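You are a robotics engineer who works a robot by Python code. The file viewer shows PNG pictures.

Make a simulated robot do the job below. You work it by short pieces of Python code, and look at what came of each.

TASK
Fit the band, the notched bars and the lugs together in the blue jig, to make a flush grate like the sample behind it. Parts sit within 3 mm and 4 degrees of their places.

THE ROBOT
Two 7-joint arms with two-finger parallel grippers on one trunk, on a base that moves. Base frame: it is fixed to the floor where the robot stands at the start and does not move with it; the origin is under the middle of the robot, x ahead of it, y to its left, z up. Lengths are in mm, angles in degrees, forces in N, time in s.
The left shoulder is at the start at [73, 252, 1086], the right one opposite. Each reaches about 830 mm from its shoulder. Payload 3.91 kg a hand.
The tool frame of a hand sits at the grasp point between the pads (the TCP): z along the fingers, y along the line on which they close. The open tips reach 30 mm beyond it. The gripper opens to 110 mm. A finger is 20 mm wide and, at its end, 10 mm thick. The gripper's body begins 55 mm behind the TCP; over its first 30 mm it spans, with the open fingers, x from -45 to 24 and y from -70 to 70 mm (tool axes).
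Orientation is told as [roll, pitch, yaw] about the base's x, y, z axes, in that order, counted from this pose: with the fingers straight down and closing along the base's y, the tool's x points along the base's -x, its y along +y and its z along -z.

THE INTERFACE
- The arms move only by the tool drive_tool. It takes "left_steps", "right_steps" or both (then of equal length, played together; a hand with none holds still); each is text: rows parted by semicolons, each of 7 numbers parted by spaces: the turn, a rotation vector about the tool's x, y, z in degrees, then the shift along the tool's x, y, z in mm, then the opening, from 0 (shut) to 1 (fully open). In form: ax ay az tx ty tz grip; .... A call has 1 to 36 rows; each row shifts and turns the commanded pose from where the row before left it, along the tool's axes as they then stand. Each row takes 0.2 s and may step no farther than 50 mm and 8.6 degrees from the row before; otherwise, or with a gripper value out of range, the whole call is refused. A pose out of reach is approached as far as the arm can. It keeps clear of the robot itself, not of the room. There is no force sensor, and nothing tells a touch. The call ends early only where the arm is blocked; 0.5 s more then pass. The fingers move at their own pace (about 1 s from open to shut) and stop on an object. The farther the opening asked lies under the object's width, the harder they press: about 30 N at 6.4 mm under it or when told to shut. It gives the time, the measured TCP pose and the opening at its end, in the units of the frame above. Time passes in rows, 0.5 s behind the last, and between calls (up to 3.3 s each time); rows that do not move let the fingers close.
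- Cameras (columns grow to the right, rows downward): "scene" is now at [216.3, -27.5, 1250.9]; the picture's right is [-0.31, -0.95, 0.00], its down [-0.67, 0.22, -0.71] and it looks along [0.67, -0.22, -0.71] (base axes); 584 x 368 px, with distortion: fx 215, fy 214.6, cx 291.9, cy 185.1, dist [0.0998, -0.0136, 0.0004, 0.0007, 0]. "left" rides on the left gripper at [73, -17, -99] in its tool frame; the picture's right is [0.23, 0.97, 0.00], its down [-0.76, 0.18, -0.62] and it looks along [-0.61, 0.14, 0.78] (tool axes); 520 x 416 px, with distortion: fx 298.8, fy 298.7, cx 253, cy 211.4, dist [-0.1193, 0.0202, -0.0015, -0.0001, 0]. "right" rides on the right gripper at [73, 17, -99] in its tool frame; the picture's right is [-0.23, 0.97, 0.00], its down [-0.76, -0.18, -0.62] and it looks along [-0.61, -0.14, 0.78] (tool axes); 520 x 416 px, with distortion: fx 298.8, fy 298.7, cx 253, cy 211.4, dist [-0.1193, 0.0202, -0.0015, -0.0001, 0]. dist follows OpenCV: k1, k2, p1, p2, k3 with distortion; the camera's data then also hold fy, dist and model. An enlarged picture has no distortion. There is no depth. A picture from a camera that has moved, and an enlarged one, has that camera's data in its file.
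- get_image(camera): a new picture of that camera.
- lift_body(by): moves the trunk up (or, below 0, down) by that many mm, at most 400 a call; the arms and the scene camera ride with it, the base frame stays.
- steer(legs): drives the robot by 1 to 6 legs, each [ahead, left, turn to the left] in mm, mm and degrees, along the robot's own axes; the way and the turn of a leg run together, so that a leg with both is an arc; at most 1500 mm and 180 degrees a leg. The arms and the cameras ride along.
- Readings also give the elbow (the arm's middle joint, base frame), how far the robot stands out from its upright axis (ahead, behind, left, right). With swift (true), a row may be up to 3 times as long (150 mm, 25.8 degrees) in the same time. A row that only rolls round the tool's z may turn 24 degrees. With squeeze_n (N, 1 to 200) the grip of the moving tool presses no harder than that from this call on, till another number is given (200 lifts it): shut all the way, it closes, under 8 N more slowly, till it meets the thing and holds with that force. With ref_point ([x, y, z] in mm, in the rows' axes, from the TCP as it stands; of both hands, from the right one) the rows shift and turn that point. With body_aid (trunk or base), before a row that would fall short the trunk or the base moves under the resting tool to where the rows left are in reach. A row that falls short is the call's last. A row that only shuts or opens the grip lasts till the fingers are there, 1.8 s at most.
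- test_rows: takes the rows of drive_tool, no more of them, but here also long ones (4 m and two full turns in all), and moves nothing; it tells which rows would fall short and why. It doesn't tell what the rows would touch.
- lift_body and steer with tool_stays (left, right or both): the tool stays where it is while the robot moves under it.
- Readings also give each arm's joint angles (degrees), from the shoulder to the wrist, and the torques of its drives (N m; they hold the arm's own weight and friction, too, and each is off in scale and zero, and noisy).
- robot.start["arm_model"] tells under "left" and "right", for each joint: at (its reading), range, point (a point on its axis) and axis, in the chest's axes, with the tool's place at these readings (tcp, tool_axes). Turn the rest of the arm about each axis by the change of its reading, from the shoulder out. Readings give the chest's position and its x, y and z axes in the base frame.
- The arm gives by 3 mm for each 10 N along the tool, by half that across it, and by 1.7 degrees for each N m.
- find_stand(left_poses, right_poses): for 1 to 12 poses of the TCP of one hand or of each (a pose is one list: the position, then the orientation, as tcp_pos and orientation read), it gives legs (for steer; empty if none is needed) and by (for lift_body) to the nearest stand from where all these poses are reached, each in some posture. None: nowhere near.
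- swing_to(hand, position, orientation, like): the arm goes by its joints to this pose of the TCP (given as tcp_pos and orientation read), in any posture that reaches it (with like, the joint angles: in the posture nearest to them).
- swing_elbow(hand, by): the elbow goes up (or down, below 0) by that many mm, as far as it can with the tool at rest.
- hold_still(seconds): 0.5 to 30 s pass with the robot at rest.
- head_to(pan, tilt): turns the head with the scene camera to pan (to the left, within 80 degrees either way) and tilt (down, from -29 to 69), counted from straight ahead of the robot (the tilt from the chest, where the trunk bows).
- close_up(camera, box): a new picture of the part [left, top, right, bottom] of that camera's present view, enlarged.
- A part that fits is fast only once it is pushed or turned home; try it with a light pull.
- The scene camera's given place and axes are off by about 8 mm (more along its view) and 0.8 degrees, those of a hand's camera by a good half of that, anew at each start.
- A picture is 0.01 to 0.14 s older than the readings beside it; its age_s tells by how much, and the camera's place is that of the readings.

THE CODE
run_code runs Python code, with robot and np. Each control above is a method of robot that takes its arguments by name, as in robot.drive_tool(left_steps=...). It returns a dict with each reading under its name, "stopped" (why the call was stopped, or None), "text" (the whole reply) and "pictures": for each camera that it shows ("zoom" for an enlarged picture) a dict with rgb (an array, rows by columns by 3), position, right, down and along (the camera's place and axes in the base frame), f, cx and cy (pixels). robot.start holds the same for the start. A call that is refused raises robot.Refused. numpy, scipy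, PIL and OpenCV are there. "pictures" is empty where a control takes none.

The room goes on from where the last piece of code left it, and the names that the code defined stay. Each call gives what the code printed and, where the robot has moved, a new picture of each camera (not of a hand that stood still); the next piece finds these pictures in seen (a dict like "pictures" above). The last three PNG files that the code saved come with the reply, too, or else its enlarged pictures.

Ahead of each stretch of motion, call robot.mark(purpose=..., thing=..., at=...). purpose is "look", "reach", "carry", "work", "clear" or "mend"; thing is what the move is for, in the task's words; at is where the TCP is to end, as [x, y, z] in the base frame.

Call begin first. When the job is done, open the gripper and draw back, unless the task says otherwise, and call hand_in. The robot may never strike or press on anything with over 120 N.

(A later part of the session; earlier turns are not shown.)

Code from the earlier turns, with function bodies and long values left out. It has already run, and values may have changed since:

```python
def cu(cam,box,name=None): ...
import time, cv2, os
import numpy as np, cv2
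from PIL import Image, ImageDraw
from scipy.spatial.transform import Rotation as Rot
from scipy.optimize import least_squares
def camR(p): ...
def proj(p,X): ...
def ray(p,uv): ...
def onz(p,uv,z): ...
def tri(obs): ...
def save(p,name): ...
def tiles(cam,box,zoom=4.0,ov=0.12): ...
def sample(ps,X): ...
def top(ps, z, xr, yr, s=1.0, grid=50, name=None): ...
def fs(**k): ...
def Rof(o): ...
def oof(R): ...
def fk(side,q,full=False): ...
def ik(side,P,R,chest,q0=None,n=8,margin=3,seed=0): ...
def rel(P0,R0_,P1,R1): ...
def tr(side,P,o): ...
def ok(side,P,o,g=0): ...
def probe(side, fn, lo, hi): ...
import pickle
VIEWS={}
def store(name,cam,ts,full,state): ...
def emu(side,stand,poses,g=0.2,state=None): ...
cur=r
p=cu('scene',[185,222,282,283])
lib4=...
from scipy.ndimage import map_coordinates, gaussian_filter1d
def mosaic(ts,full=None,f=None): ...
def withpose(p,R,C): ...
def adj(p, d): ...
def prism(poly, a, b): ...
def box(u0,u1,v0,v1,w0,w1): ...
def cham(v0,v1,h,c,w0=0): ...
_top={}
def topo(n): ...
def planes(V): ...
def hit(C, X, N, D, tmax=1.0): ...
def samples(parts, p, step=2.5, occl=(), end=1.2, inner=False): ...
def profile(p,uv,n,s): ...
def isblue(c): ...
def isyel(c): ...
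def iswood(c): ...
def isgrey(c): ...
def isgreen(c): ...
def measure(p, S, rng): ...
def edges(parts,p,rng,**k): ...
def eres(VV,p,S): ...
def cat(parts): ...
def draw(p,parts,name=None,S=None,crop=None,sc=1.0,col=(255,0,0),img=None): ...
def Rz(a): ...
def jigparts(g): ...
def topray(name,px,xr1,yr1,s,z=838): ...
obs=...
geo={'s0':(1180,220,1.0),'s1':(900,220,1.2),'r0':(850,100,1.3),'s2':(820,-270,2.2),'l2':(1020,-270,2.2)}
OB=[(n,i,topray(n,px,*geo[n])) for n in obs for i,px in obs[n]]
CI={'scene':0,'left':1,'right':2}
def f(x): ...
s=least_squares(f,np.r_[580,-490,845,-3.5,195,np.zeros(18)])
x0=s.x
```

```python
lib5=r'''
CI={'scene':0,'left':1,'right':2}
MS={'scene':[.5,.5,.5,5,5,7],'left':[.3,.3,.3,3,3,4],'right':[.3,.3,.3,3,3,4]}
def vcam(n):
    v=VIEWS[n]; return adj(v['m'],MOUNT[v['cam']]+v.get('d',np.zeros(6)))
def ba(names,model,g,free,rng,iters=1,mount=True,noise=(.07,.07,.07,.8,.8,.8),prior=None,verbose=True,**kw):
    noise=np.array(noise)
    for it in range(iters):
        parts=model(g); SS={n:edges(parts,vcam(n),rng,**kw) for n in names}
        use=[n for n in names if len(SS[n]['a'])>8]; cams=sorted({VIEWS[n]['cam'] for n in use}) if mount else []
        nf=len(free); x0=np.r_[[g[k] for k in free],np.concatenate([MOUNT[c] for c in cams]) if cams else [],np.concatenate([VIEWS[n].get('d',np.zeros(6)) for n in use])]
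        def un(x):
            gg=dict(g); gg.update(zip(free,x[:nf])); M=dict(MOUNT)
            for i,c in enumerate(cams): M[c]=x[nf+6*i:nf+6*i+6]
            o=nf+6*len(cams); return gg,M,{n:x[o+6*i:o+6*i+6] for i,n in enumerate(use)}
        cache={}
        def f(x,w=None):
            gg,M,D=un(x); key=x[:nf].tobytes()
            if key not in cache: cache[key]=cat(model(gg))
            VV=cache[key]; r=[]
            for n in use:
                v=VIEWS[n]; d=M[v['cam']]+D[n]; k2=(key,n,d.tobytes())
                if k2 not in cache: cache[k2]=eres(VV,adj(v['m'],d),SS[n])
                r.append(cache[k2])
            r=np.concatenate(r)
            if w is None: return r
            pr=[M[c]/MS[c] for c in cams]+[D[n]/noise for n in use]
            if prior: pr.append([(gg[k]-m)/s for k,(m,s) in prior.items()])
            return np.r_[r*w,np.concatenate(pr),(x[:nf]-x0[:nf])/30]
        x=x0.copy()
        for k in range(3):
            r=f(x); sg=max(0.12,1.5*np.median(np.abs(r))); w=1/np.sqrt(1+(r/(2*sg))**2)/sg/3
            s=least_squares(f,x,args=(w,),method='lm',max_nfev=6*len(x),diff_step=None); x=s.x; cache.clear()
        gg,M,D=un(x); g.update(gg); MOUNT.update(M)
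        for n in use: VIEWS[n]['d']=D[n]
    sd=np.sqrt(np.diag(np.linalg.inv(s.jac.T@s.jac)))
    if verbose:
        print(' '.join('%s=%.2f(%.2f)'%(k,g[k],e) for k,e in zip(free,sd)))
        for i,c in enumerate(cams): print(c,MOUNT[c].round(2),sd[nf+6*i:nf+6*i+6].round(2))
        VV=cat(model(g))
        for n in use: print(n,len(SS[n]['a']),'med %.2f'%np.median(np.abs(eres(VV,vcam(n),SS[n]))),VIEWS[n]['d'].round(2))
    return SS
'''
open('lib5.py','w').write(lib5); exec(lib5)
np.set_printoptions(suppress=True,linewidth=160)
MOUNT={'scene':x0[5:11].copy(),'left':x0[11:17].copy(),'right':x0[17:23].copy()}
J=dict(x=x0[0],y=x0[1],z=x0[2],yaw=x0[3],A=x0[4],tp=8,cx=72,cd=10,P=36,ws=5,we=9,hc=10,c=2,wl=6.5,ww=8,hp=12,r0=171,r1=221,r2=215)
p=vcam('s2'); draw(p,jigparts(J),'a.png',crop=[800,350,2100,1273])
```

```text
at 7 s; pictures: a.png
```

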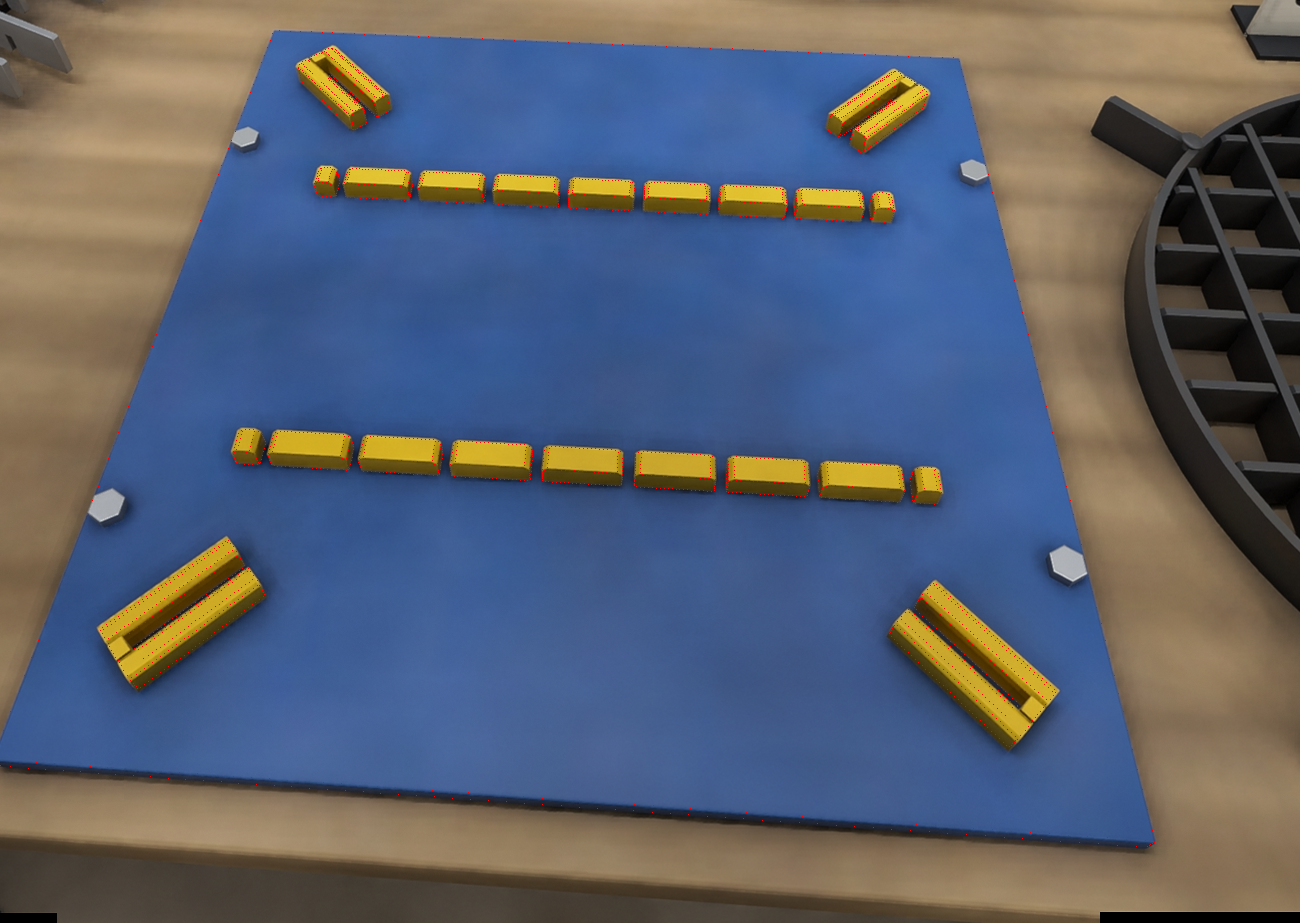

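```python
t0=time.time()
names=['s0','s1','r0','s2','l2','r2']
SS=ba(names,jigparts,J,['x','y','z','yaw','A','P','cx'],4,iters=2,step=4)
allf=['x','y','z','yaw','A','tp','cx','cd','P','ws','we','hc','c','wl','ww','hp','r0','r1']
SS=ba(names,jigparts,J,allf,1.5,iters=2,step=3)
print(time.time()-t0)
draw(vcam('r2'),jigparts(J),'a.png',S=SS['r2'],crop=[1000,0,2014,1000])
```

```text
x=558.79(1.72) y=-490.78(1.79) z=861.94(1.89) yaw=-4.68(0.09) A=188.97(0.12) P=35.93(0.04) cx=71.87(0.06)
left [ 0.06 -0.06 -0.06  0.91 -0.35  2.86] [0.16 0.15 0.11 1.9  1.83 2.09]
right [ 0.14 -0.26 -0.16  0.84  0.16  5.94] [0.08 0.09 0.09 1.91 1.74 1.99]
scene [-0.33  0.67  0.79  5.86 -4.82 -8.7 ] [0.05 0.07 0.09 2.01 1.68 1.93]
s0 438 med 0.31 [-0.01  0.   -0.01  0.41 -0.11  0.2 ]
s1 368 med 0.29 [-0.04  0.06  0.02  0.35  0.23 -0.17]
r0 400 med 0.24 [ 0.07  0.01 -0.03  0.31 -0.3   0.87]
s2 481 med 0.20 [ 0.04 -0.05  0.01 -0.61 -0.24 -0.14]
l2 253 med 0.09 [ 0.   -0.   -0.    0.06 -0.02  0.11]
r2 271 med 0.20 [-0.06 -0.03  0.02 -0.25  0.31 -0.63]
x=558.25(1.57) y=-490.97(1.75) z=860.80(1.90) yaw=-4.71(0.09) A=188.70(0.29) tp=8.51(0.11) cx=71.78(0.11) cd=9.78(0.04) P=35.86(0.06) ws=5.10(0.05) we=9.22(0.07) hc=10.80(0.05) c=1.63(0.08) wl=6.88(0.05) ww=8.84(0.04) hp=11.98(0.07) r0=170.23(0.26) r1=220.73(0.34)
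left [ 0.16 -0.04 -0.03  0.52 -0.94  3.96] [0.09 0.09 0.1  1.78 1.62 1.96]
right [ 0.22 -0.23 -0.15  0.46 -0.13  6.75] [0.05 0.07 0.08 1.89 1.6  1.88]
scene [-0.37  0.66  0.82  6.15 -4.4  -8.2 ] [0.04 0.06 0.08 1.92 1.6  1.82]
s0 648 med 0.06 [-0.02  0.01 -0.01  0.43 -0.32  0.12]
s1 543 med 0.05 [-0.01  0.03  0.01  0.45  0.41 -0.44]
r0 583 med 0.07 [ 0.07  0.01 -0.03  0.17 -0.13  0.83]
s2 698 med 0.05 [ 0.02 -0.03  0.01 -0.73 -0.21  0.21]
l2 378 med 0.04 [ 0.01 -0.   -0.    0.04 -0.07  0.16]
r2 364 med 0.06 [-0.06 -0.02  0.02 -0.14  0.12 -0.56]
7.641130447387695
at 7 s; pictures: a.png
```

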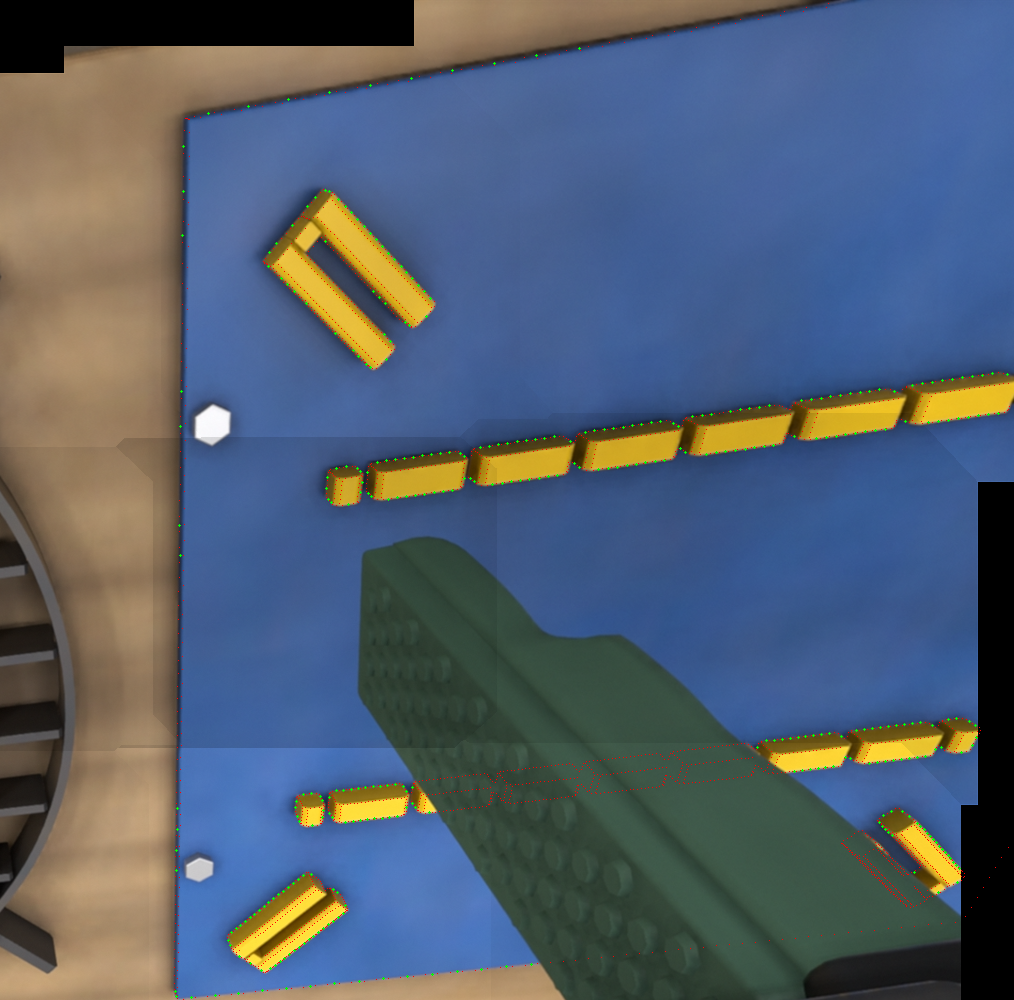

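```python
NOM={'left':dict(pos=np.array([73,-17,-99.])),'right':dict(pos=np.array([73,17,-99.]))}
for side,ns in (('left',['l0','l2']),('right',['r0','r2'])):
    for n in ns:
        v=VIEWS[n]; Rt=Rof(v['state'][side+'_orientation']); Pt=np.array(v['state'][side+'_tcp_pos'])
        print(n,(Rt.T@(v['m']['position']-Pt)).round(1),(camR(v['m'])@Rt).round(4).tolist())
def toolcam(n,side):
    v=VIEWS[n]; return adj(withpose(v['m'],NOM[side]['R'],NOM[side]['pos']),MOUNT[side])
for side,ns in (('left',['l0','l2']),('right',['r0','r2'])):
    M=sum(camR(VIEWS[n]['m'])@Rof(VIEWS[n]['state'][side+'_orientation']) for n in ns); U,_,Vt=np.linalg.svd(M); NOM[side]['R']=U@Vt
def fingers(w): return [(box(-10,10,w/2,w/2+10,-20,30),'f'),(box(-10,10,-w/2-10,-w/2,-20,30),'f')]
draw(toolcam('l2','left'),fingers(110),'a.png',sc=.75)
draw(toolcam('r2','right'),fingers(110),'b.png',sc=.75);
```

```text
l0 [ 75.2 -16.  -97. ] [[0.2271, 0.9739, -0.002], [-0.7621, 0.1764, -0.6229], [-0.6063, 0.143, 0.7823]]
l2 [ 73.5 -16.8 -97.8] [[0.2273, 0.9738, -0.001], [-0.7614, 0.1771, -0.6237], [-0.6072, 0.1425, 0.7817]]
r0 [ 73.5  16.3 -99.9] [[-0.2278, 0.9737, 0.001], [-0.7608, -0.1773, -0.6243], [-0.6077, -0.143, 0.7812]]
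r2 [ 74.   18.2 -97.6] [[-0.2278, 0.9737, -0.0001], [-0.7619, -0.1783, -0.6227], [-0.6064, -0.1418, 0.7825]]
at 7 s; pictures: a.png, b.png
```

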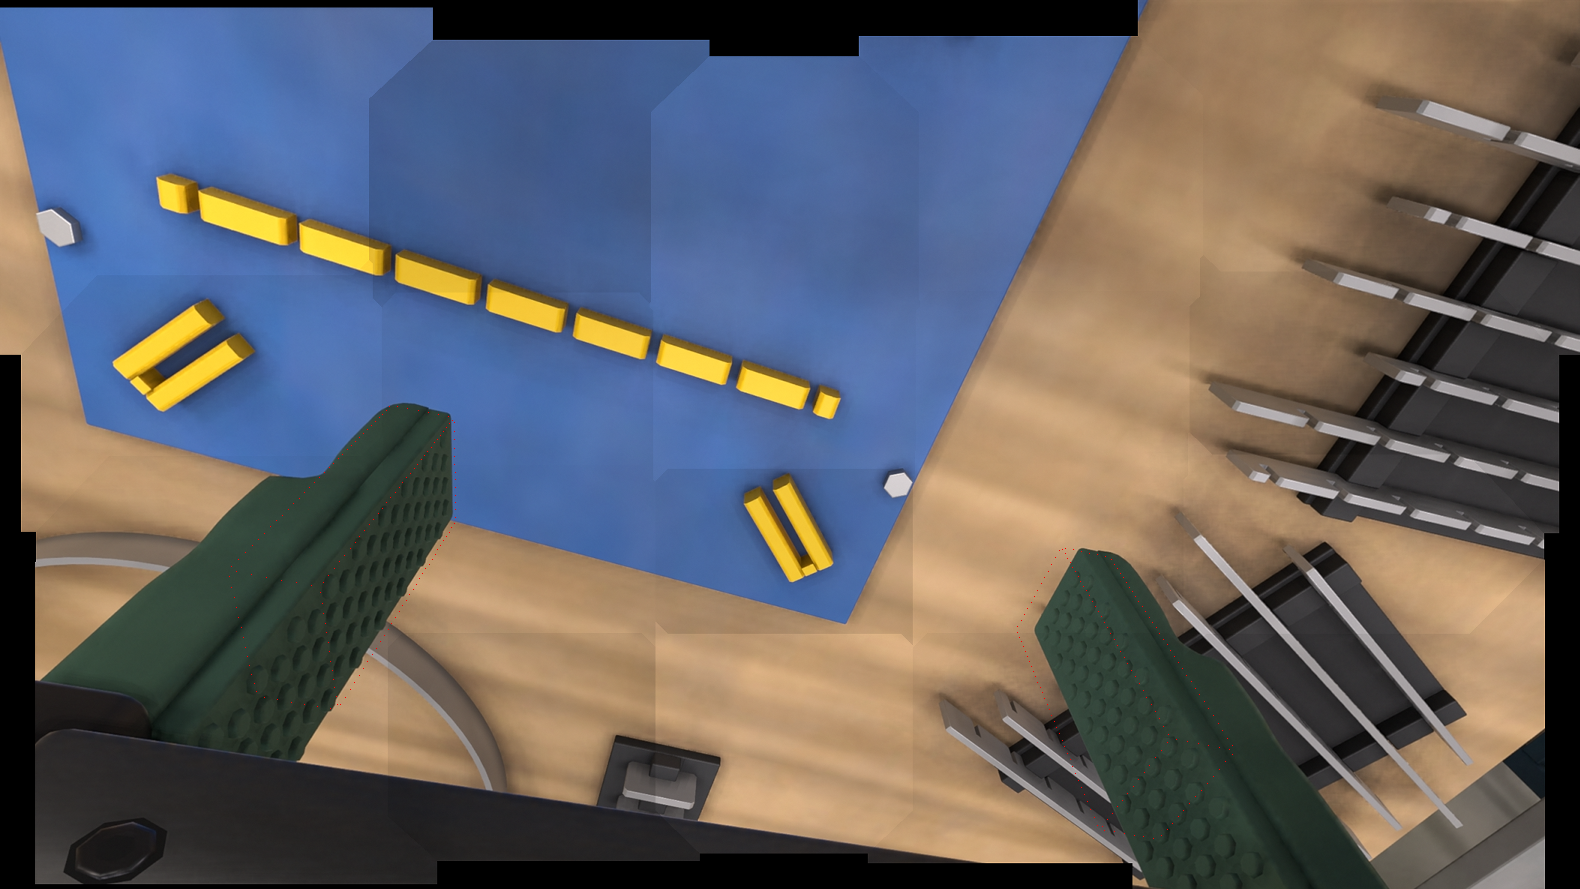

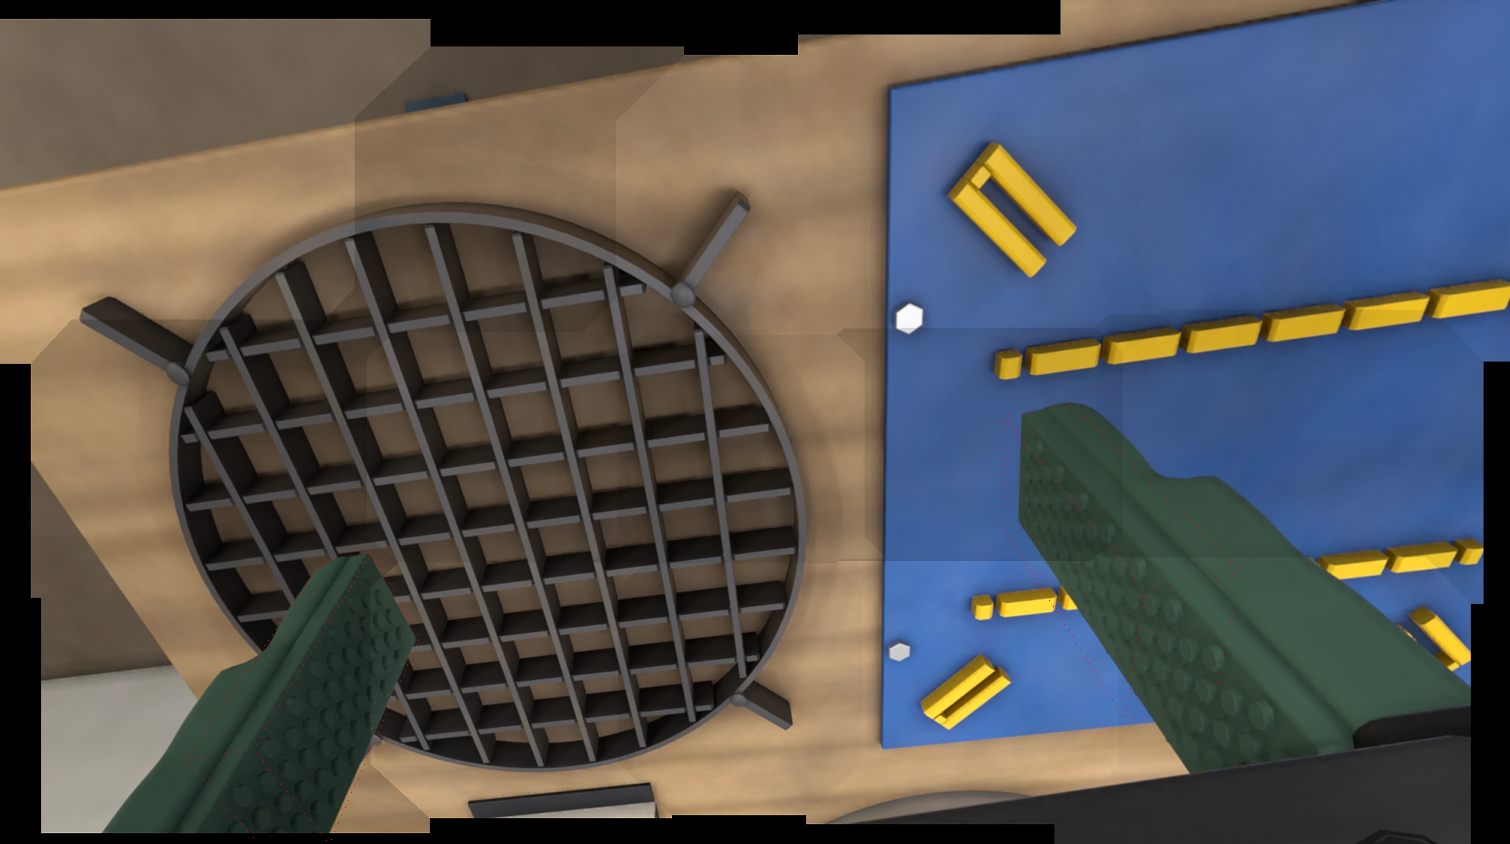

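```python
def crop(p,c,h,sc):
    im=p['rgb'][c[1]-h:c[1]+h,c[0]-h:c[0]+h]
    im=cv2.resize(im,None,fx=sc,fy=sc,interpolation=cv2.INTER_CUBIC)
    return np.clip((im/255.)**0.7*255,0,255).astype(np.uint8)
cs={'l2':[(580,620),(1410,780)],'r2':[(510,790),(1390,610)]}
im=np.vstack([np.hstack([crop(VIEWS[n]['m'],c,100,3) for c in cs[n]]) for n in cs]); save(im,'a.png')
```

```text
at 7 s; pictures: a.png
```

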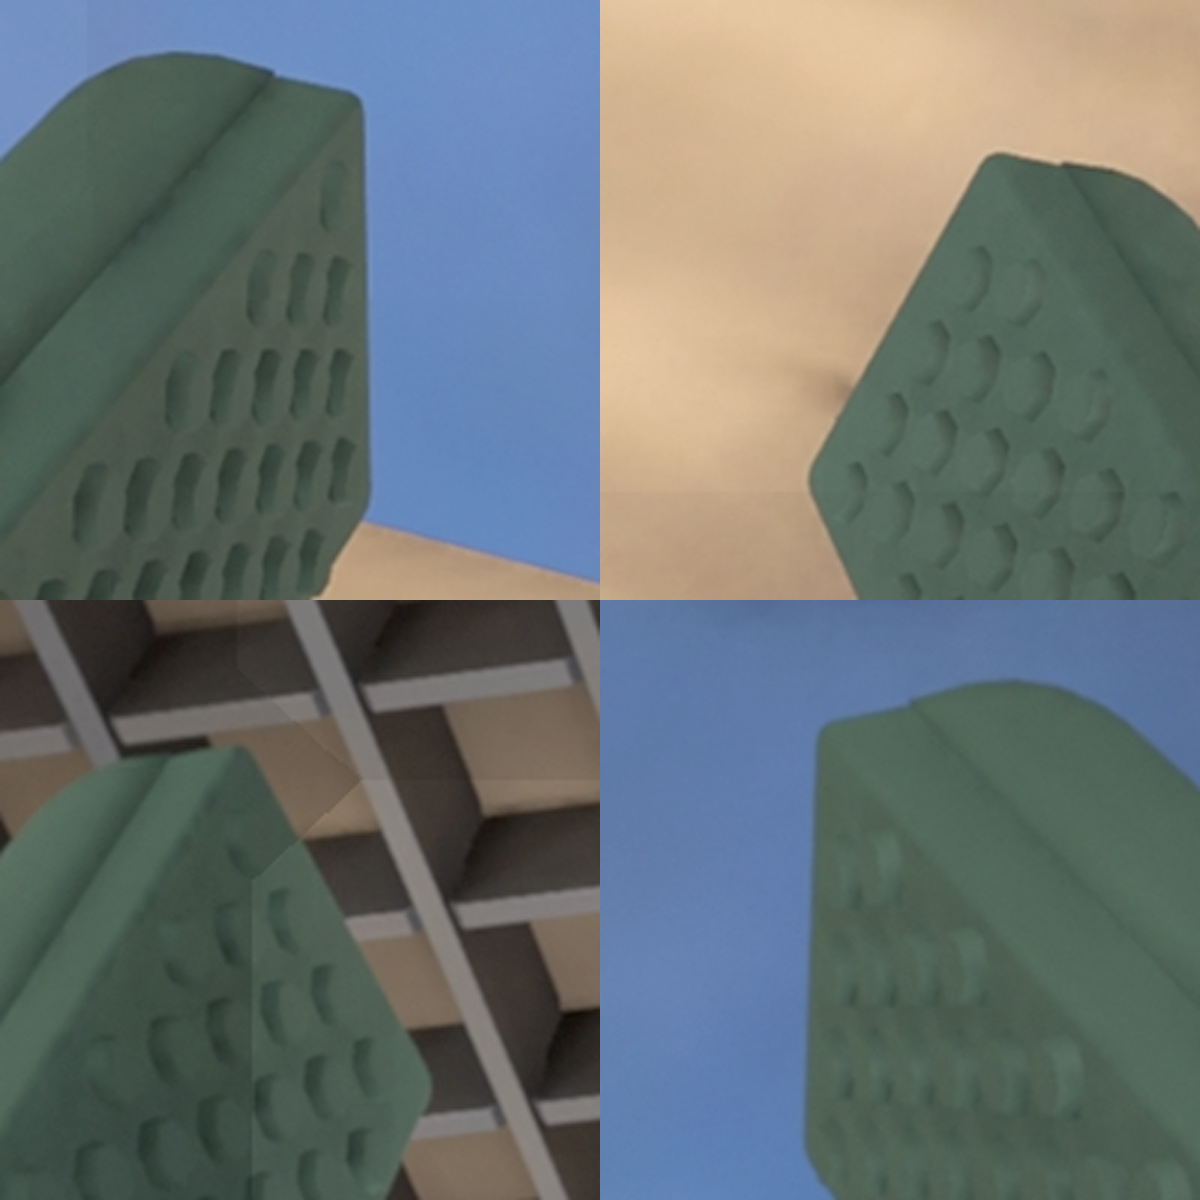

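```python
pk={'l2':[[(362,94),(372,497)],[(392,150),(205,478)]],'r2':[[(243,143),(436,490)],[(218,125),(203,555)]]}
TIP={}
for n,side in (('l2','left'),('r2','right')):
    uv=np.array([[np.array(c)-100+(np.array(q)+.5)/3-.5 for q in qs] for c,qs in zip(cs[n],pk[n])]).reshape(4,2)
    m=VIEWS[n]['m']; TIP[side]=(uv-[m['cx'],m['cy']])/m['f']
    for yy in (55,55.5,56):
        def f(x):
            p=adj(withpose(m,NOM[side]['R'],NOM[side]['pos']),np.r_[MOUNT[side][:3],x[:3]]); h=x[3]
            return (proj(p,[[h,-yy,30],[-h,-yy,30],[h,yy,30],[-h,yy,30]])-uv).ravel()
        s=least_squares(f,[0,0,0,10]); print(side,yy,s.x.round(2),s.fun.round(1), 'tool',(NOM[side]['R'].T@s.x[:3]).round(2),(NOM[side]['R'].T@MOUNT[side][3:]).round(2))
```

```text
left 55 [-1.08 -1.24  9.34  9.44] [ 0.3 -0.2 -0.5  1.2 -0.6 -0.1  0.9 -1. ] tool [-4.97  0.06  8.08] [-1.57  0.91  3.68]
left 55.5 [-1.09 -1.06  8.08  9.53] [ 0.3 -0.2 -0.5  1.2 -0.6 -0.1  0.9 -1. ] tool [-4.35 -0.1   6.98] [-1.57  0.91  3.68]
left 56 [-1.1  -0.87  6.83  9.61] [ 0.3 -0.2 -0.5  1.2 -0.6 -0.1  0.9 -1. ] tool [-3.73 -0.25  5.88] [-1.57  0.91  3.68]
right 55 [-0.57 -0.76 11.37  9.64] [ 0.3 -0.4 -0.7 -1.3  0.   0.2  0.3  1.4] tool [-6.19 -2.04  9.36] [-4.1  -0.49  5.36]
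right 55.5 [-0.58 -0.57 10.13  9.73] [ 0.3 -0.4 -0.7 -1.3  0.   0.2  0.3  1.4] tool [-5.58 -1.9   8.27] [-4.1  -0.49  5.36]
right 56 [-0.58 -0.38  8.89  9.82] [ 0.3 -0.4 -0.7 -1.3  0.   0.2  0.3  1.4] tool [-4.98 -1.77  7.18] [-4.1  -0.49  5.36]
at 7 s; pictures: none, as the robot has not moved
```

```python
lib5=lib5.replace("pr=[M[c]/MS[c] for c in cams]","pr=[(M[c]-MP[c])/MS[c] for c in cams]")
lib4=lib4.replace("            if fr[f0]!=fr[f1] or (inner and fr[f0]):","            if tag=='ring' and (a,b) not in ((1,2),(3,0),(5,6),(7,4)): continue\n            if fr[f0]!=fr[f1] or (inner and fr[f0]):")
lib4+=r'''
def ringparts(g,N=90):
    a=np.linspace(0,2*np.pi,N+1); P=[]; R=Rot.from_euler('xy',[g.get('rx',0),g.get('ry',0)],degrees=True).as_matrix(); o=np.array([g['bx'],g['by'],g['bz']])
    k=1+ (1-np.cos(np.pi/N))*0.6; ri,ro=g['ri']*k,g['ro']*k
    for i in range(N):
        c0,s0,c1,s1=np.cos(a[i]),np.sin(a[i]),np.cos(a[i+1]),np.sin(a[i+1])
        q=np.array([[ri*c0,ri*s0],[ro*c0,ro*s0],[ro*c1,ro*s1],[ri*c1,ri*s1]])
        P.append((np.r_[np.c_[q,np.zeros(4)],np.c_[q,np.full(4,g['bh'])]]@R.T+o,'ring'))
    return P
'''
exec(lib4); exec(lib5); open('lib4.py','w').write(lib4); open('lib5.py','w').write(lib5)
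MP={'scene':np.zeros(6),'left':np.array([0,0,0,-1.09,-1.06,8.08]),'right':np.array([0,0,0,-0.58,-0.57,10.13])}
MS['left']=[.3,.3,.3,.4,.4,1.2]; MS['right']=[.3,.3,.3,.4,.4,1.2]
SS=ba(names,jigparts,J,allf,1.5,iters=2,step=3)
zt=J['z']-J['tp']; print('table',zt)
top(vcam('s2'),zt+25,[720,1160],[-900,-330],s=2,name='a.png')
top(vcam('s0'),zt+25,[720,1160],[-900,-330],s=2,name='b.png');
```

```text
x=560.27(0.74) y=-492.06(0.59) z=857.53(0.97) yaw=-4.65(0.08) A=188.82(0.28) tp=8.53(0.11) cx=71.83(0.11) cd=9.79(0.04) P=35.88(0.05) ws=5.10(0.05) we=9.22(0.07) hc=10.81(0.05) c=1.64(0.08) wl=6.89(0.05) ww=8.85(0.04) hp=11.99(0.07) r0=170.35(0.25) r1=220.88(0.33)
left [ 0.18 -0.01 -0.07 -1.06 -1.15  7.71] [0.09 0.09 0.09 0.38 0.38 0.91]
right [ 0.22 -0.2  -0.19 -0.53 -0.51 10.47] [0.05 0.07 0.08 0.38 0.38 0.9 ]
scene [-0.37  0.63  0.78  7.   -4.   -4.84] [0.04 0.06 0.07 0.88 0.81 1.  ]
s0 648 med 0.06 [-0.02  0.    0.    0.2   0.22  0.02]
s1 546 med 0.05 [-0.    0.04  0.    0.27 -0.36 -0.39]
r0 584 med 0.07 [ 0.08  0.01 -0.03  0.33 -0.17  0.6 ]
s2 700 med 0.05 [ 0.02 -0.03  0.01 -0.29  0.04  0.31]
l2 377 med 0.04 [ 0.01 -0.   -0.    0.12 -0.37 -0.16]
r2 363 med 0.06 [-0.07 -0.02  0.02 -0.11  0.41 -0.45]
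table 848.9983594412832
at 7 s; pictures: a.png, b.png
```

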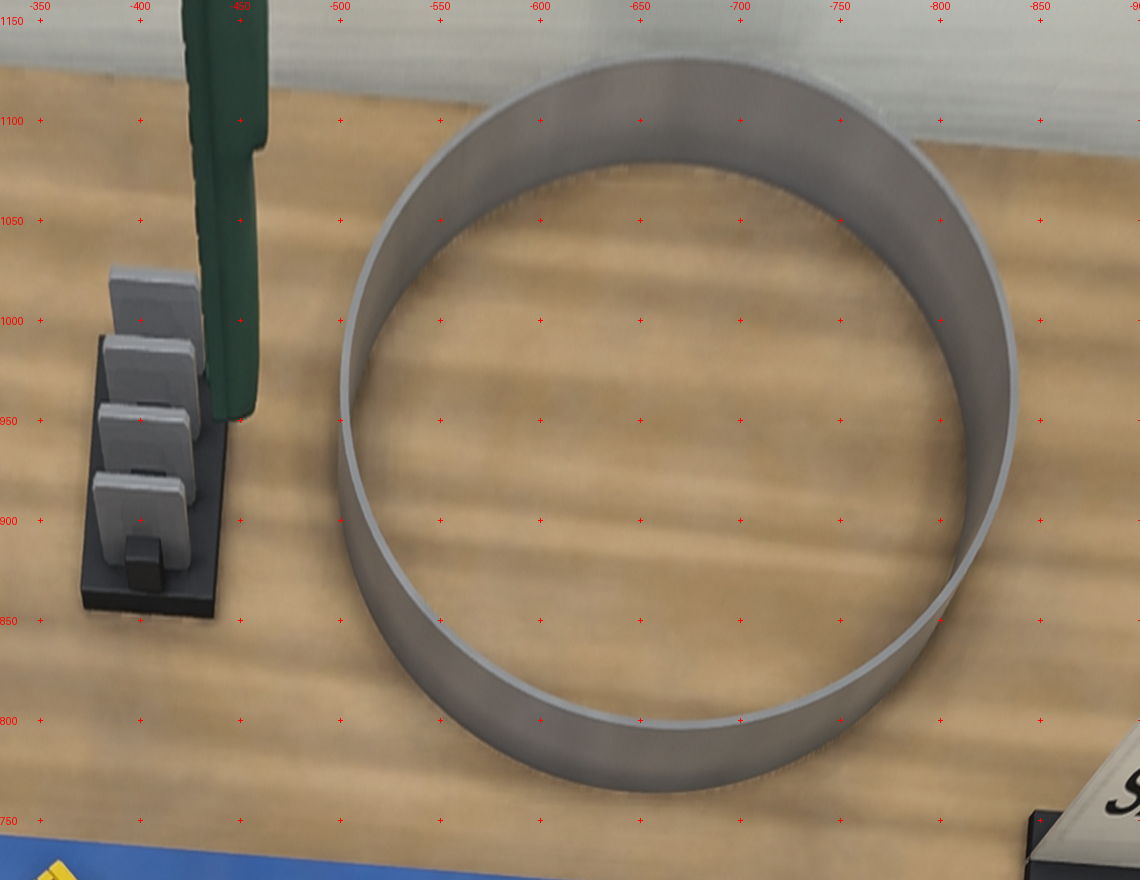

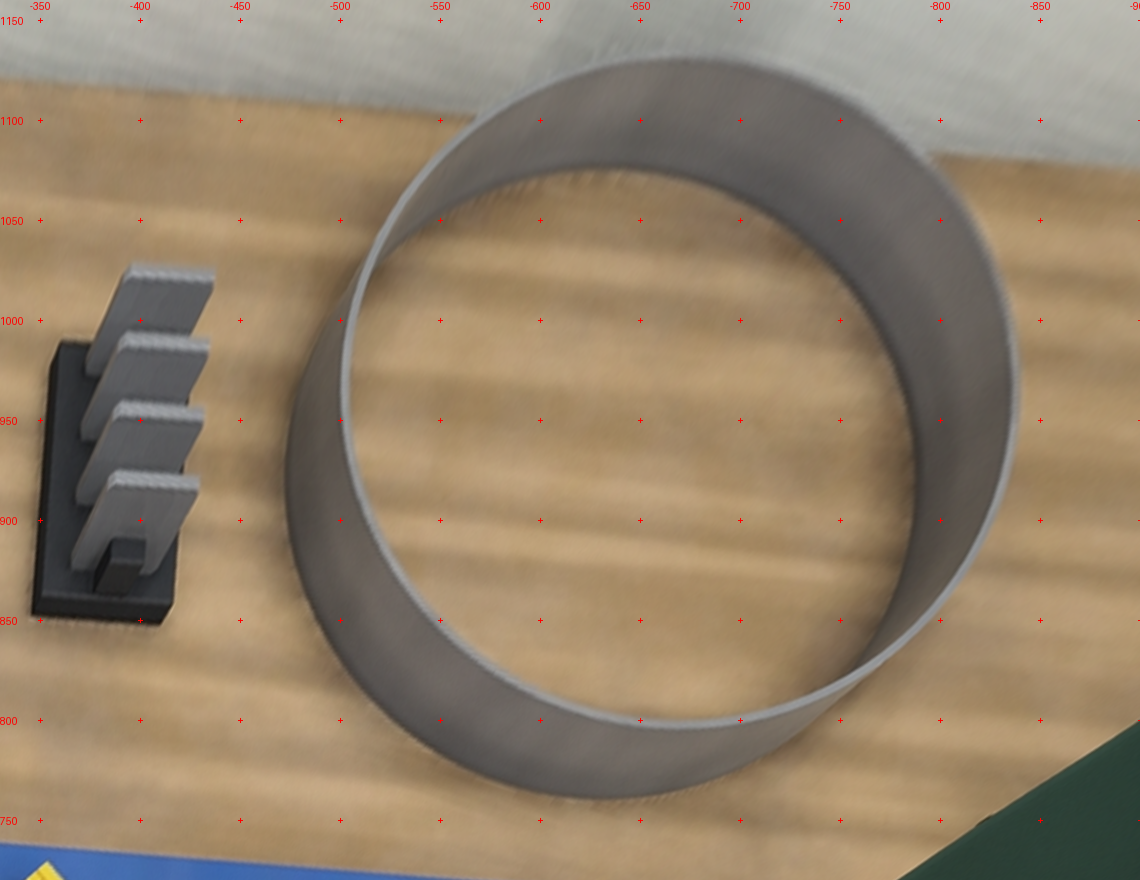

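```python
lib6=r'''
def fit(cams,model,g,free,rngs=(3,1.2),prior=None,verbose=True,**kw):
    cams=[vcam(c) if isinstance(c,str) else c for c in cams]
    for rng in rngs:
        parts=model(g); SS=[edges(parts,p,rng,**kw) for p in cams]
        x0=np.array([g[k] for k in free],float)
        def f(x,w=None):
            gg=dict(g); gg.update(zip(free,x)); VV=cat(model(gg))
            r=np.concatenate([eres(VV,p,S) for p,S in zip(cams,SS) if len(S['a'])])
            if w is None: return r
            return np.r_[r*w,(x-x0)/20,[(gg[k]-m)/s for k,(m,s) in (prior or {}).items()]]
        x=x0.copy()
        for k in range(4):
            r=f(x); sg=max(0.1,1.5*np.median(np.abs(r))); w=1/np.sqrt(1+(r/(2*sg))**2)/sg/3
            s=least_squares(f,x,args=(w,),method='lm',max_nfev=6*len(x)+6); x=s.x
        g.update(zip(free,x))
    sd=np.sqrt(np.diag(np.linalg.inv(s.jac.T@s.jac))); VV=cat(model(g))
    if verbose: print(' '.join('%s=%.2f(%.2f)'%(k,g[k],e) for k,e in zip(free,sd)),'|',[(len(S['a']),round(float(np.median(np.abs(eres(VV,p,S)))),2)) for p,S in zip(cams,SS) if len(S['a'])])
    return SS
'''
exec(lib6); open('lib6.py','w').write(lib6)
B=dict(bx=964.5,by=-669.5,bz=zt,bh=25,ri=165.5,ro=169.3)
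SS=fit(['s0','s2','l2'],ringparts,B,['bx','by','bz','bh','ri','ro'],rngs=(2,1.2,1),inner=True,step=6)
draw(vcam('s2'),ringparts(B),'a.png',S=SS[1],crop=[1350,20,1950,400],sc=2)
p=cu('scene',[60,172,170,240]); Image.fromarray(p['rgb']).resize((1168,744),Image.BICUBIC).save('b.png')
m=VIEWS['l0']['m']; save(m['rgb'][0:700,600:1383],'c.png')
```

```text
bx=964.66(0.09) by=-669.30(0.05) bz=849.55(0.06) bh=24.90(0.04) ri=165.41(0.04) ro=169.55(0.04) | [(253, 0.08), (257, 0.06), (60, 0.05)]
at 7 s; pictures: a.png, b.png, c.png
```

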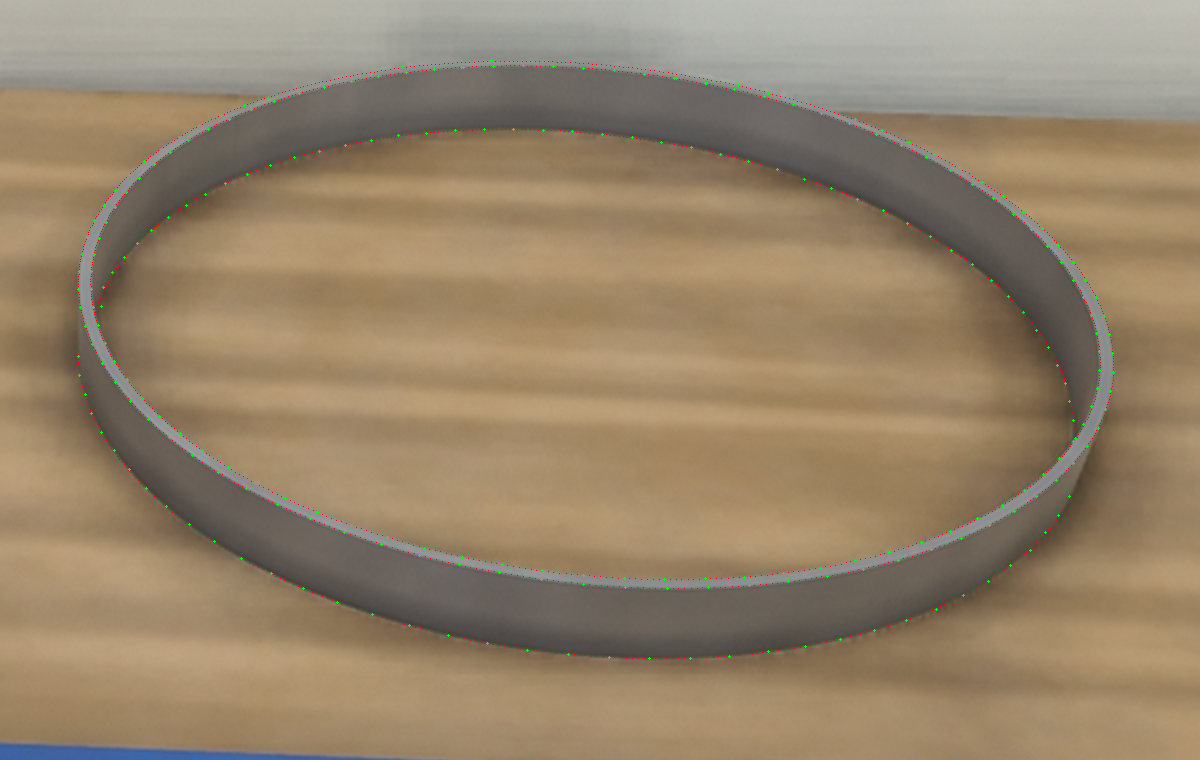

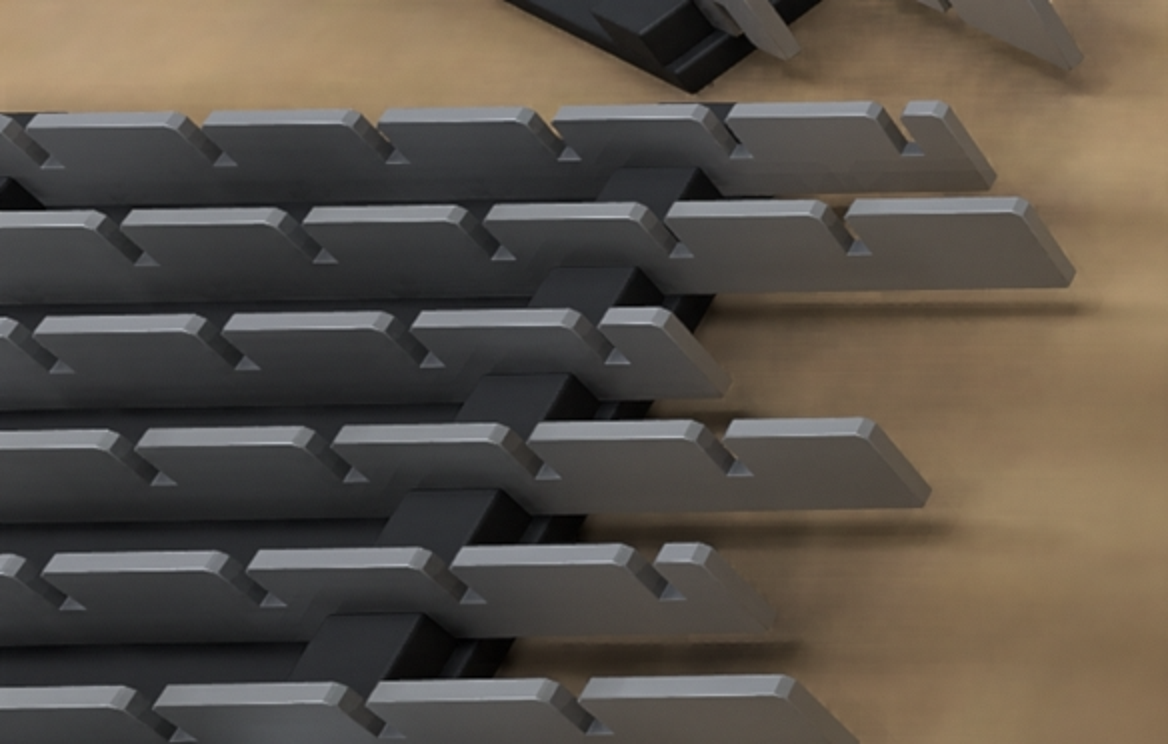

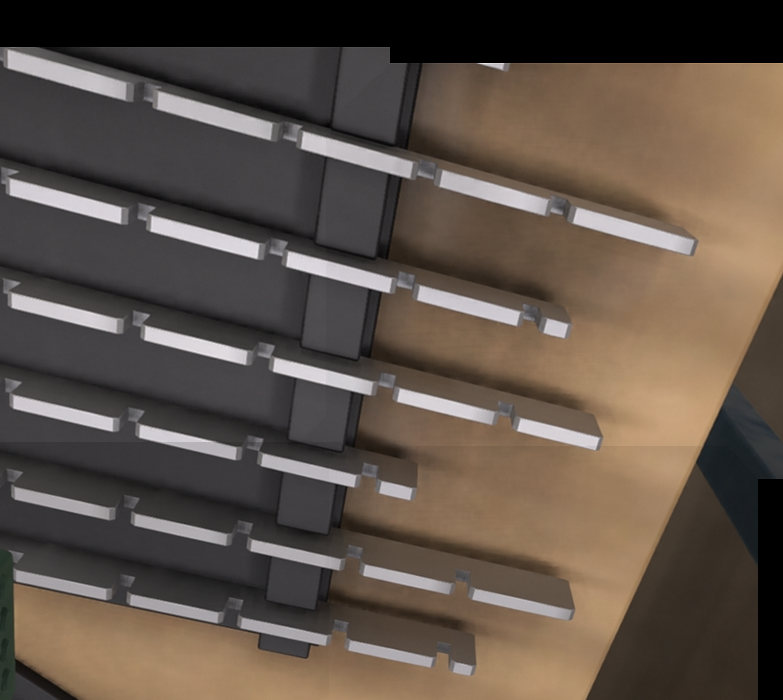

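```python
q=cur['left_joint angles']
print(fk('left',q),fk('right',q))
robot.mark(purpose='reach',thing='band',at=[956,-669,885])
r=robot.steer(legs=[[163,-165,0]]); print(r['text']); cur=r
```

```text
(array([399.29204398,  69.43270676, 257.25853907]), array([[-0.85990911, -0.0018148 ,  0.51040821],
       [-0.00211253,  0.9999977 , -0.00003124],
       [-0.51040702, -0.00115404, -0.85991099]])) (array([399.29514445, -69.5483506 , 257.06166167]), array([[-0.86000892,  0.00189748,  0.51033583],
       [ 0.00211081,  0.99999775, -0.00014821],
       [-0.51033502,  0.00098911, -0.86001096]]))
time: 9.5
left_tcp_pos: [752.9, -565.9, 1114.0]
left_orientation: [-0.1, 0.0, 0.3]
left_opening: 109.9
left_joint angles: [136.7, 15.8, -75.1, 77.0, 101.6, -111.8, 65.6]
left_joint torques: [19.21, -0.62, 7.97, -1.39, -0.01, 0.42, 0.02]
left_elbow: [609.3, -319.9, 1186.7]
right_tcp_pos: [548.5, -919.3, 1162.6]
right_orientation: [-0.1, 0.0, 0.3]
right_opening: 110.0
right_joint angles: [30.1, 131.2, 36.0, 121.0, 142.0, -91.8, 46.0]
right_joint torques: [6.55, 8.21, 4.77, -4.83, -0.12, 0.06, 0.03]
right_elbow: [328.0, -1128.4, 1315.8]
trunk travel left (down, up): [-350.0, 164.0]
robot x, y, heading: [221.7, -642.5, 0.7]
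stands out: [578.0, 307.0, 390.0, 569.0]
chest position: [277.8, -637.1, 1097.3]
chest axes: [[0.86, 0.0032, -0.5102], [-0.0044, 1.0, -0.001], [0.5102, 0.0031, 0.86]]
head pan, tilt: [0.0, 47.9]
at 9 s; pictures: scene, right, left
```

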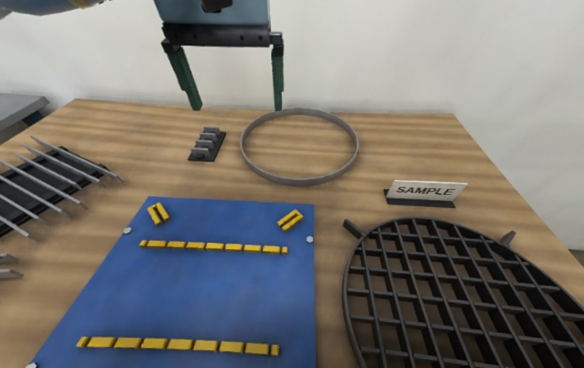

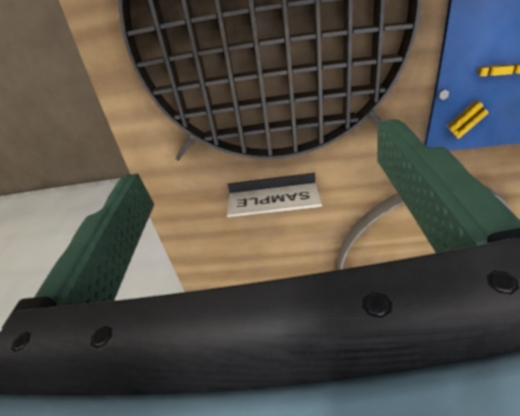

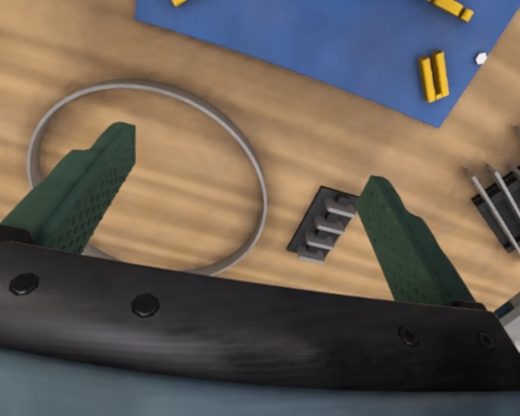

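```python
def grab(name,cam,box,zoom):
    ts=tiles(cam,box,zoom=zoom)
    VIEWS[name]=dict(cam=cam,m=mosaic(ts),state={k:v for k,v in cur.items() if k not in('pictures','text','arm_model')})
    pickle.dump(VIEWS[name],open('view_%s.pkl'%name,'wb'))
    return VIEWS[name]
grab('s3','scene',[0,95,380,368],4); grab('l3','left',[15,0,520,285],3.5); grab('r3','right',[325,0,520,275],3.5)
def jb(g): return jigparts(g)+ringparts(g)
names=['s0','s1','r0','s2','l2','r2','s3','l3','r3']
SS=ba(names,jigparts,J,allf,2.5,iters=1,step=3,verbose=False)
SS=ba(names,jigparts,J,allf,1.2,iters=1,step=3)
SS=fit(['s0','s2','l2','s3','l3','r3'],ringparts,B,['bx','by','bz','bh','ri','ro'],rngs=(2,1.2,1),inner=True,step=6)
lib7=r'''
from scipy.spatial.transform import Slerp
def W(P,o=None,g=None,v=46,blend=45,R=None): return dict(P=np.array(P,float),R=R if R is not None else (Rof(o) if o is not None else None),g=g,v=v,blend=blend)
def plan(start,wps,acc=20,wmax=7.8,n=None):
    P=[start[0]];Rr=[start[1]];G=[start[2]]
    for w in wps:
        P.append(w['P']); Rr.append(w['R'] if w['R'] is not None else Rr[-1]); G.append(w['g'] if w['g'] is not None else G[-1])
    P=np.array(P); m=len(wps); G=np.array(G); sl=Slerp(np.arange(m+1),Rot.from_matrix(np.array(Rr)))
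    u=np.linspace(0,m,200*m+1); X=np.stack([np.interp(u,np.arange(m+1),P[:,i]) for i in range(3)],1)
    L=np.linalg.norm(np.diff(P,axis=0),axis=1)+1e-9
    for k in range(1,m):
        b=wps[k-1]['blend']; b0,b1=(b,b) if np.isscalar(b) else b
        a0,a1=min(b0/L[k-1],0.5 if k>1 else 0.98),min(b1/L[k],0.5 if k<m-1 else 0.98)
        if b0<=0: continue
        A,Cc=P[k]+(P[k-1]-P[k])*a0,P[k]+(P[k+1]-P[k])*a1; i=(u>=k-a0)&(u<=k+a1)
        t=np.interp(u[i],[k-a0,k,k+a1],[0,.5,1])[:,None]; X[i]=(1-t)**2*A+2*t*(1-t)*P[k]+t*t*Cc
    Q=sl(u); dl=np.linalg.norm(np.diff(X,axis=0),axis=1); da=np.degrees((Q[:-1].inv()*Q[1:]).magnitude())
    ds=np.maximum(np.maximum(dl,da*46/wmax),1e-6); vm=np.array([wps[min(m-1,int(x))]['v'] for x in (u[1:]+u[:-1])/2],float)
    v=np.r_[0,np.minimum(vm[:-1],vm[1:]),0]
    for i in range(1,len(v)): v[i]=min(v[i],np.sqrt(v[i-1]**2+2*acc*ds[i-1]))
    for i in range(len(v)-2,-1,-1): v[i]=min(v[i],np.sqrt(v[i+1]**2+2*acc*ds[i]))
    T=np.r_[0,np.cumsum(2*ds/(v[1:]+v[:-1]))]; N=n or max(1,int(np.ceil(T[-1])))
    uu=np.interp(np.arange(1,N+1)/N*T[-1],T,u); uu=np.clip(uu,0,m)
    return [(np.array([np.interp(x,u,X[:,i]) for i in range(3)]),sl(x).as_matrix(),float(np.interp(x,np.arange(m+1),G))) for x in uu]
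def rowtext(start,seq):
    P,R=start[0],start[1]; out=[]
    for P1,R1,g in seq:
        r=np.r_[Rot.from_matrix(R.T@R1).as_rotvec(degrees=True),R.T@(P1-P)]
        out.append(' '.join('%.4f'%x for x in r)+' %.4f'%min(1,max(0,g))); P,R=P1,R1
    return ';'.join(out)
def show(r,sides=('left','right')):
    for s in sides:
        d=np.array(r[s+'_tcp_pos'])-CMD[s][0]; a=Rot.from_matrix(Rof(r[s+'_orientation'])@CMD[s][1].T).as_rotvec(degrees=True)
        print(s,r[s+'_tcp_pos'],r[s+'_orientation'],'open',r[s+'_opening'],'| vs cmd',d.round(1),a.round(2),'q',r[s+'_joint angles'],'tq',r[s+'_joint torques'])
    if r['stopped']: print('STOPPED',r['stopped'])
    ex=[l for l in r['text'].split('\n') if l.split(':')[0] not in r]
    if ex: print(ex)
def run(seqs,test=False,quiet=False,**kw):
    global cur
    a={s+'_steps':rowtext(CMD[s],q) for s,q in seqs.items()}
    t=robot.test_rows(**a)['text']
    if test or 'short' in t:
        print(len(list(seqs.values())[0]),'rows:',t)
        if not test: raise RuntimeError('out of reach')
        return
    r=robot.drive_tool(**a,**kw); cur=r
    for s,q in seqs.items(): CMD[s]=q[-1]
    if not quiet or r['stopped']: show(r,list(seqs))
    if r['stopped']: raise RuntimeError('stopped')
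    return r
def go(test=False,quiet=False,acc=20,hold=0,kw={},**hands):
    n=max(len(plan(CMD[s],w,acc)) for s,w in hands.items())
    sq={s:plan(CMD[s],w,acc,n=n) for s,w in hands.items()}
    return run({s:q+[q[-1]]*hold for s,q in sq.items()},test,quiet,**kw)
def grip(quiet=False,kw={},**hands):
    return run({s:[(CMD[s][0],CMD[s][1],g)] for s,g in hands.items()},quiet=quiet,**kw)
'''
exec(lib7); open('lib7.py','w').write(lib7)
CMD={s:(np.array(cur[s+'_tcp_pos']),Rof(cur[s+'_orientation']),1.0) for s in ('left','right')}
pit=-25; bx,by=B['bx'],B['by']; rm=(B['ri']+B['ro'])/2
gL=np.array([bx-8.9,by+rm,B['bz']+35.2]); gR=np.array([bx-8.9,by-rm,B['bz']+35.2]); print(gL,gR)
go(test=True,left=[W(gL+[-10,0,50],[0,pit,0],g=.36),W(gL),W(gL+[0,0,80])])
ch=(cur['chest position'],cur['chest axes'])
print(ik('left',gL+[-10,0,50],Rof([0,pit,0]),ch,q0=cur['left_joint angles']))
print(ik('right',gR+[-10,0,50],Rof([0,pit,0]),ch,q0=cur['left_joint angles']))
print(ik('right',gR+[-10,0,50],Rof([0,pit,0]),ch,q0=cur['right_joint angles']))
go(test=True,right=[W(gR+[-10,0,50],[0,pit,0],g=.36),W(gR),W(gR+[0,0,80])])
```

```text
x=560.37(0.65) y=-492.23(0.50) z=857.06(0.84) yaw=-4.68(0.06) A=189.04(0.20) tp=8.42(0.10) cx=71.88(0.08) cd=9.78(0.03) P=35.92(0.04) ws=5.12(0.04) we=9.23(0.06) hc=10.84(0.04) c=1.64(0.07) wl=6.89(0.05) ww=8.84(0.03) hp=12.03(0.07) r0=170.51(0.18) r1=221.07(0.23)
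left [ 0.17 -0.   -0.   -1.09 -1.13  7.76] [0.08 0.07 0.07 0.37 0.37 0.86]
right [ 0.24 -0.21 -0.16 -0.51 -0.54 10.35] [0.05 0.06 0.06 0.37 0.37 0.87]
scene [-0.38  0.64  0.81  6.64 -3.94 -4.89] [0.04 0.05 0.06 0.72 0.69 0.93]
s0 649 med 0.06 [-0.01  0.01 -0.01  0.17  0.29  0.06]
s1 543 med 0.05 [ 0.    0.03 -0.    0.21 -0.31 -0.28]
r0 585 med 0.07 [ 0.07  0.   -0.04  0.42 -0.2   0.68]
s2 698 med 0.05 [ 0.02 -0.02  0.    0.08  0.09  0.29]
l2 377 med 0.04 [ 0.01 -0.02 -0.04 -0.02 -0.44 -0.16]
r2 362 med 0.07 [-0.08 -0.03  0.01 -0.48  0.36 -0.37]
s3 474 med 0.05 [-0.01 -0.01  0.03 -0.29 -0.18 -0.14]
l3 126 med 0.06 [ 0.    0.02  0.04 -0.    0.17  0.02]
r3 90 med 0.04 [ 0.02  0.01  0.02  0.34 -0.04 -0.21]
bx=964.89(0.06) by=-669.88(0.03) bz=849.09(0.05) bh=24.94(0.04) ri=165.56(0.03) ro=169.69(0.03) | [(255, 0.11), (254, 0.06), (60, 0.08), (251, 0.09), (181, 0.33), (60, 0.04)]
[ 955.98595238 -502.25543934  884.29459085] [ 955.98595238 -837.49634118  884.29459085]
11 rows: every row is in reach
(np.float64(0.0028378033495763248), array([121.23745215,  16.9689031 , -87.17613931,  60.18194471,  71.57237967, -74.75453246,  44.85279312]))
(np.float64(0.00601889685424147), array([116.91995948,  25.68383098, -78.95754537,  64.95281588,  67.22467387, -77.50977628,  39.52705152]))
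(np.float64(0.00038669509440202027), array([ 147.42024066,   14.10064234, -144.        ,   64.96129672,  121.67842832,  -44.28685342,   36.61560261]))
15 rows: right hand would fall short: row 11, 12, 13, 14, 15 (row 11: joint 2 at its end (1 is at the shoulder); short by 29.0 mm and 2.0 degrees; another posture of the arm reaches the last pose; with body_aid the robot looks for a place from which the rows are in reach)
at 9 s; pictures: scene, 345_zoom.png, 346_zoom.png, 347_zoom.png
```

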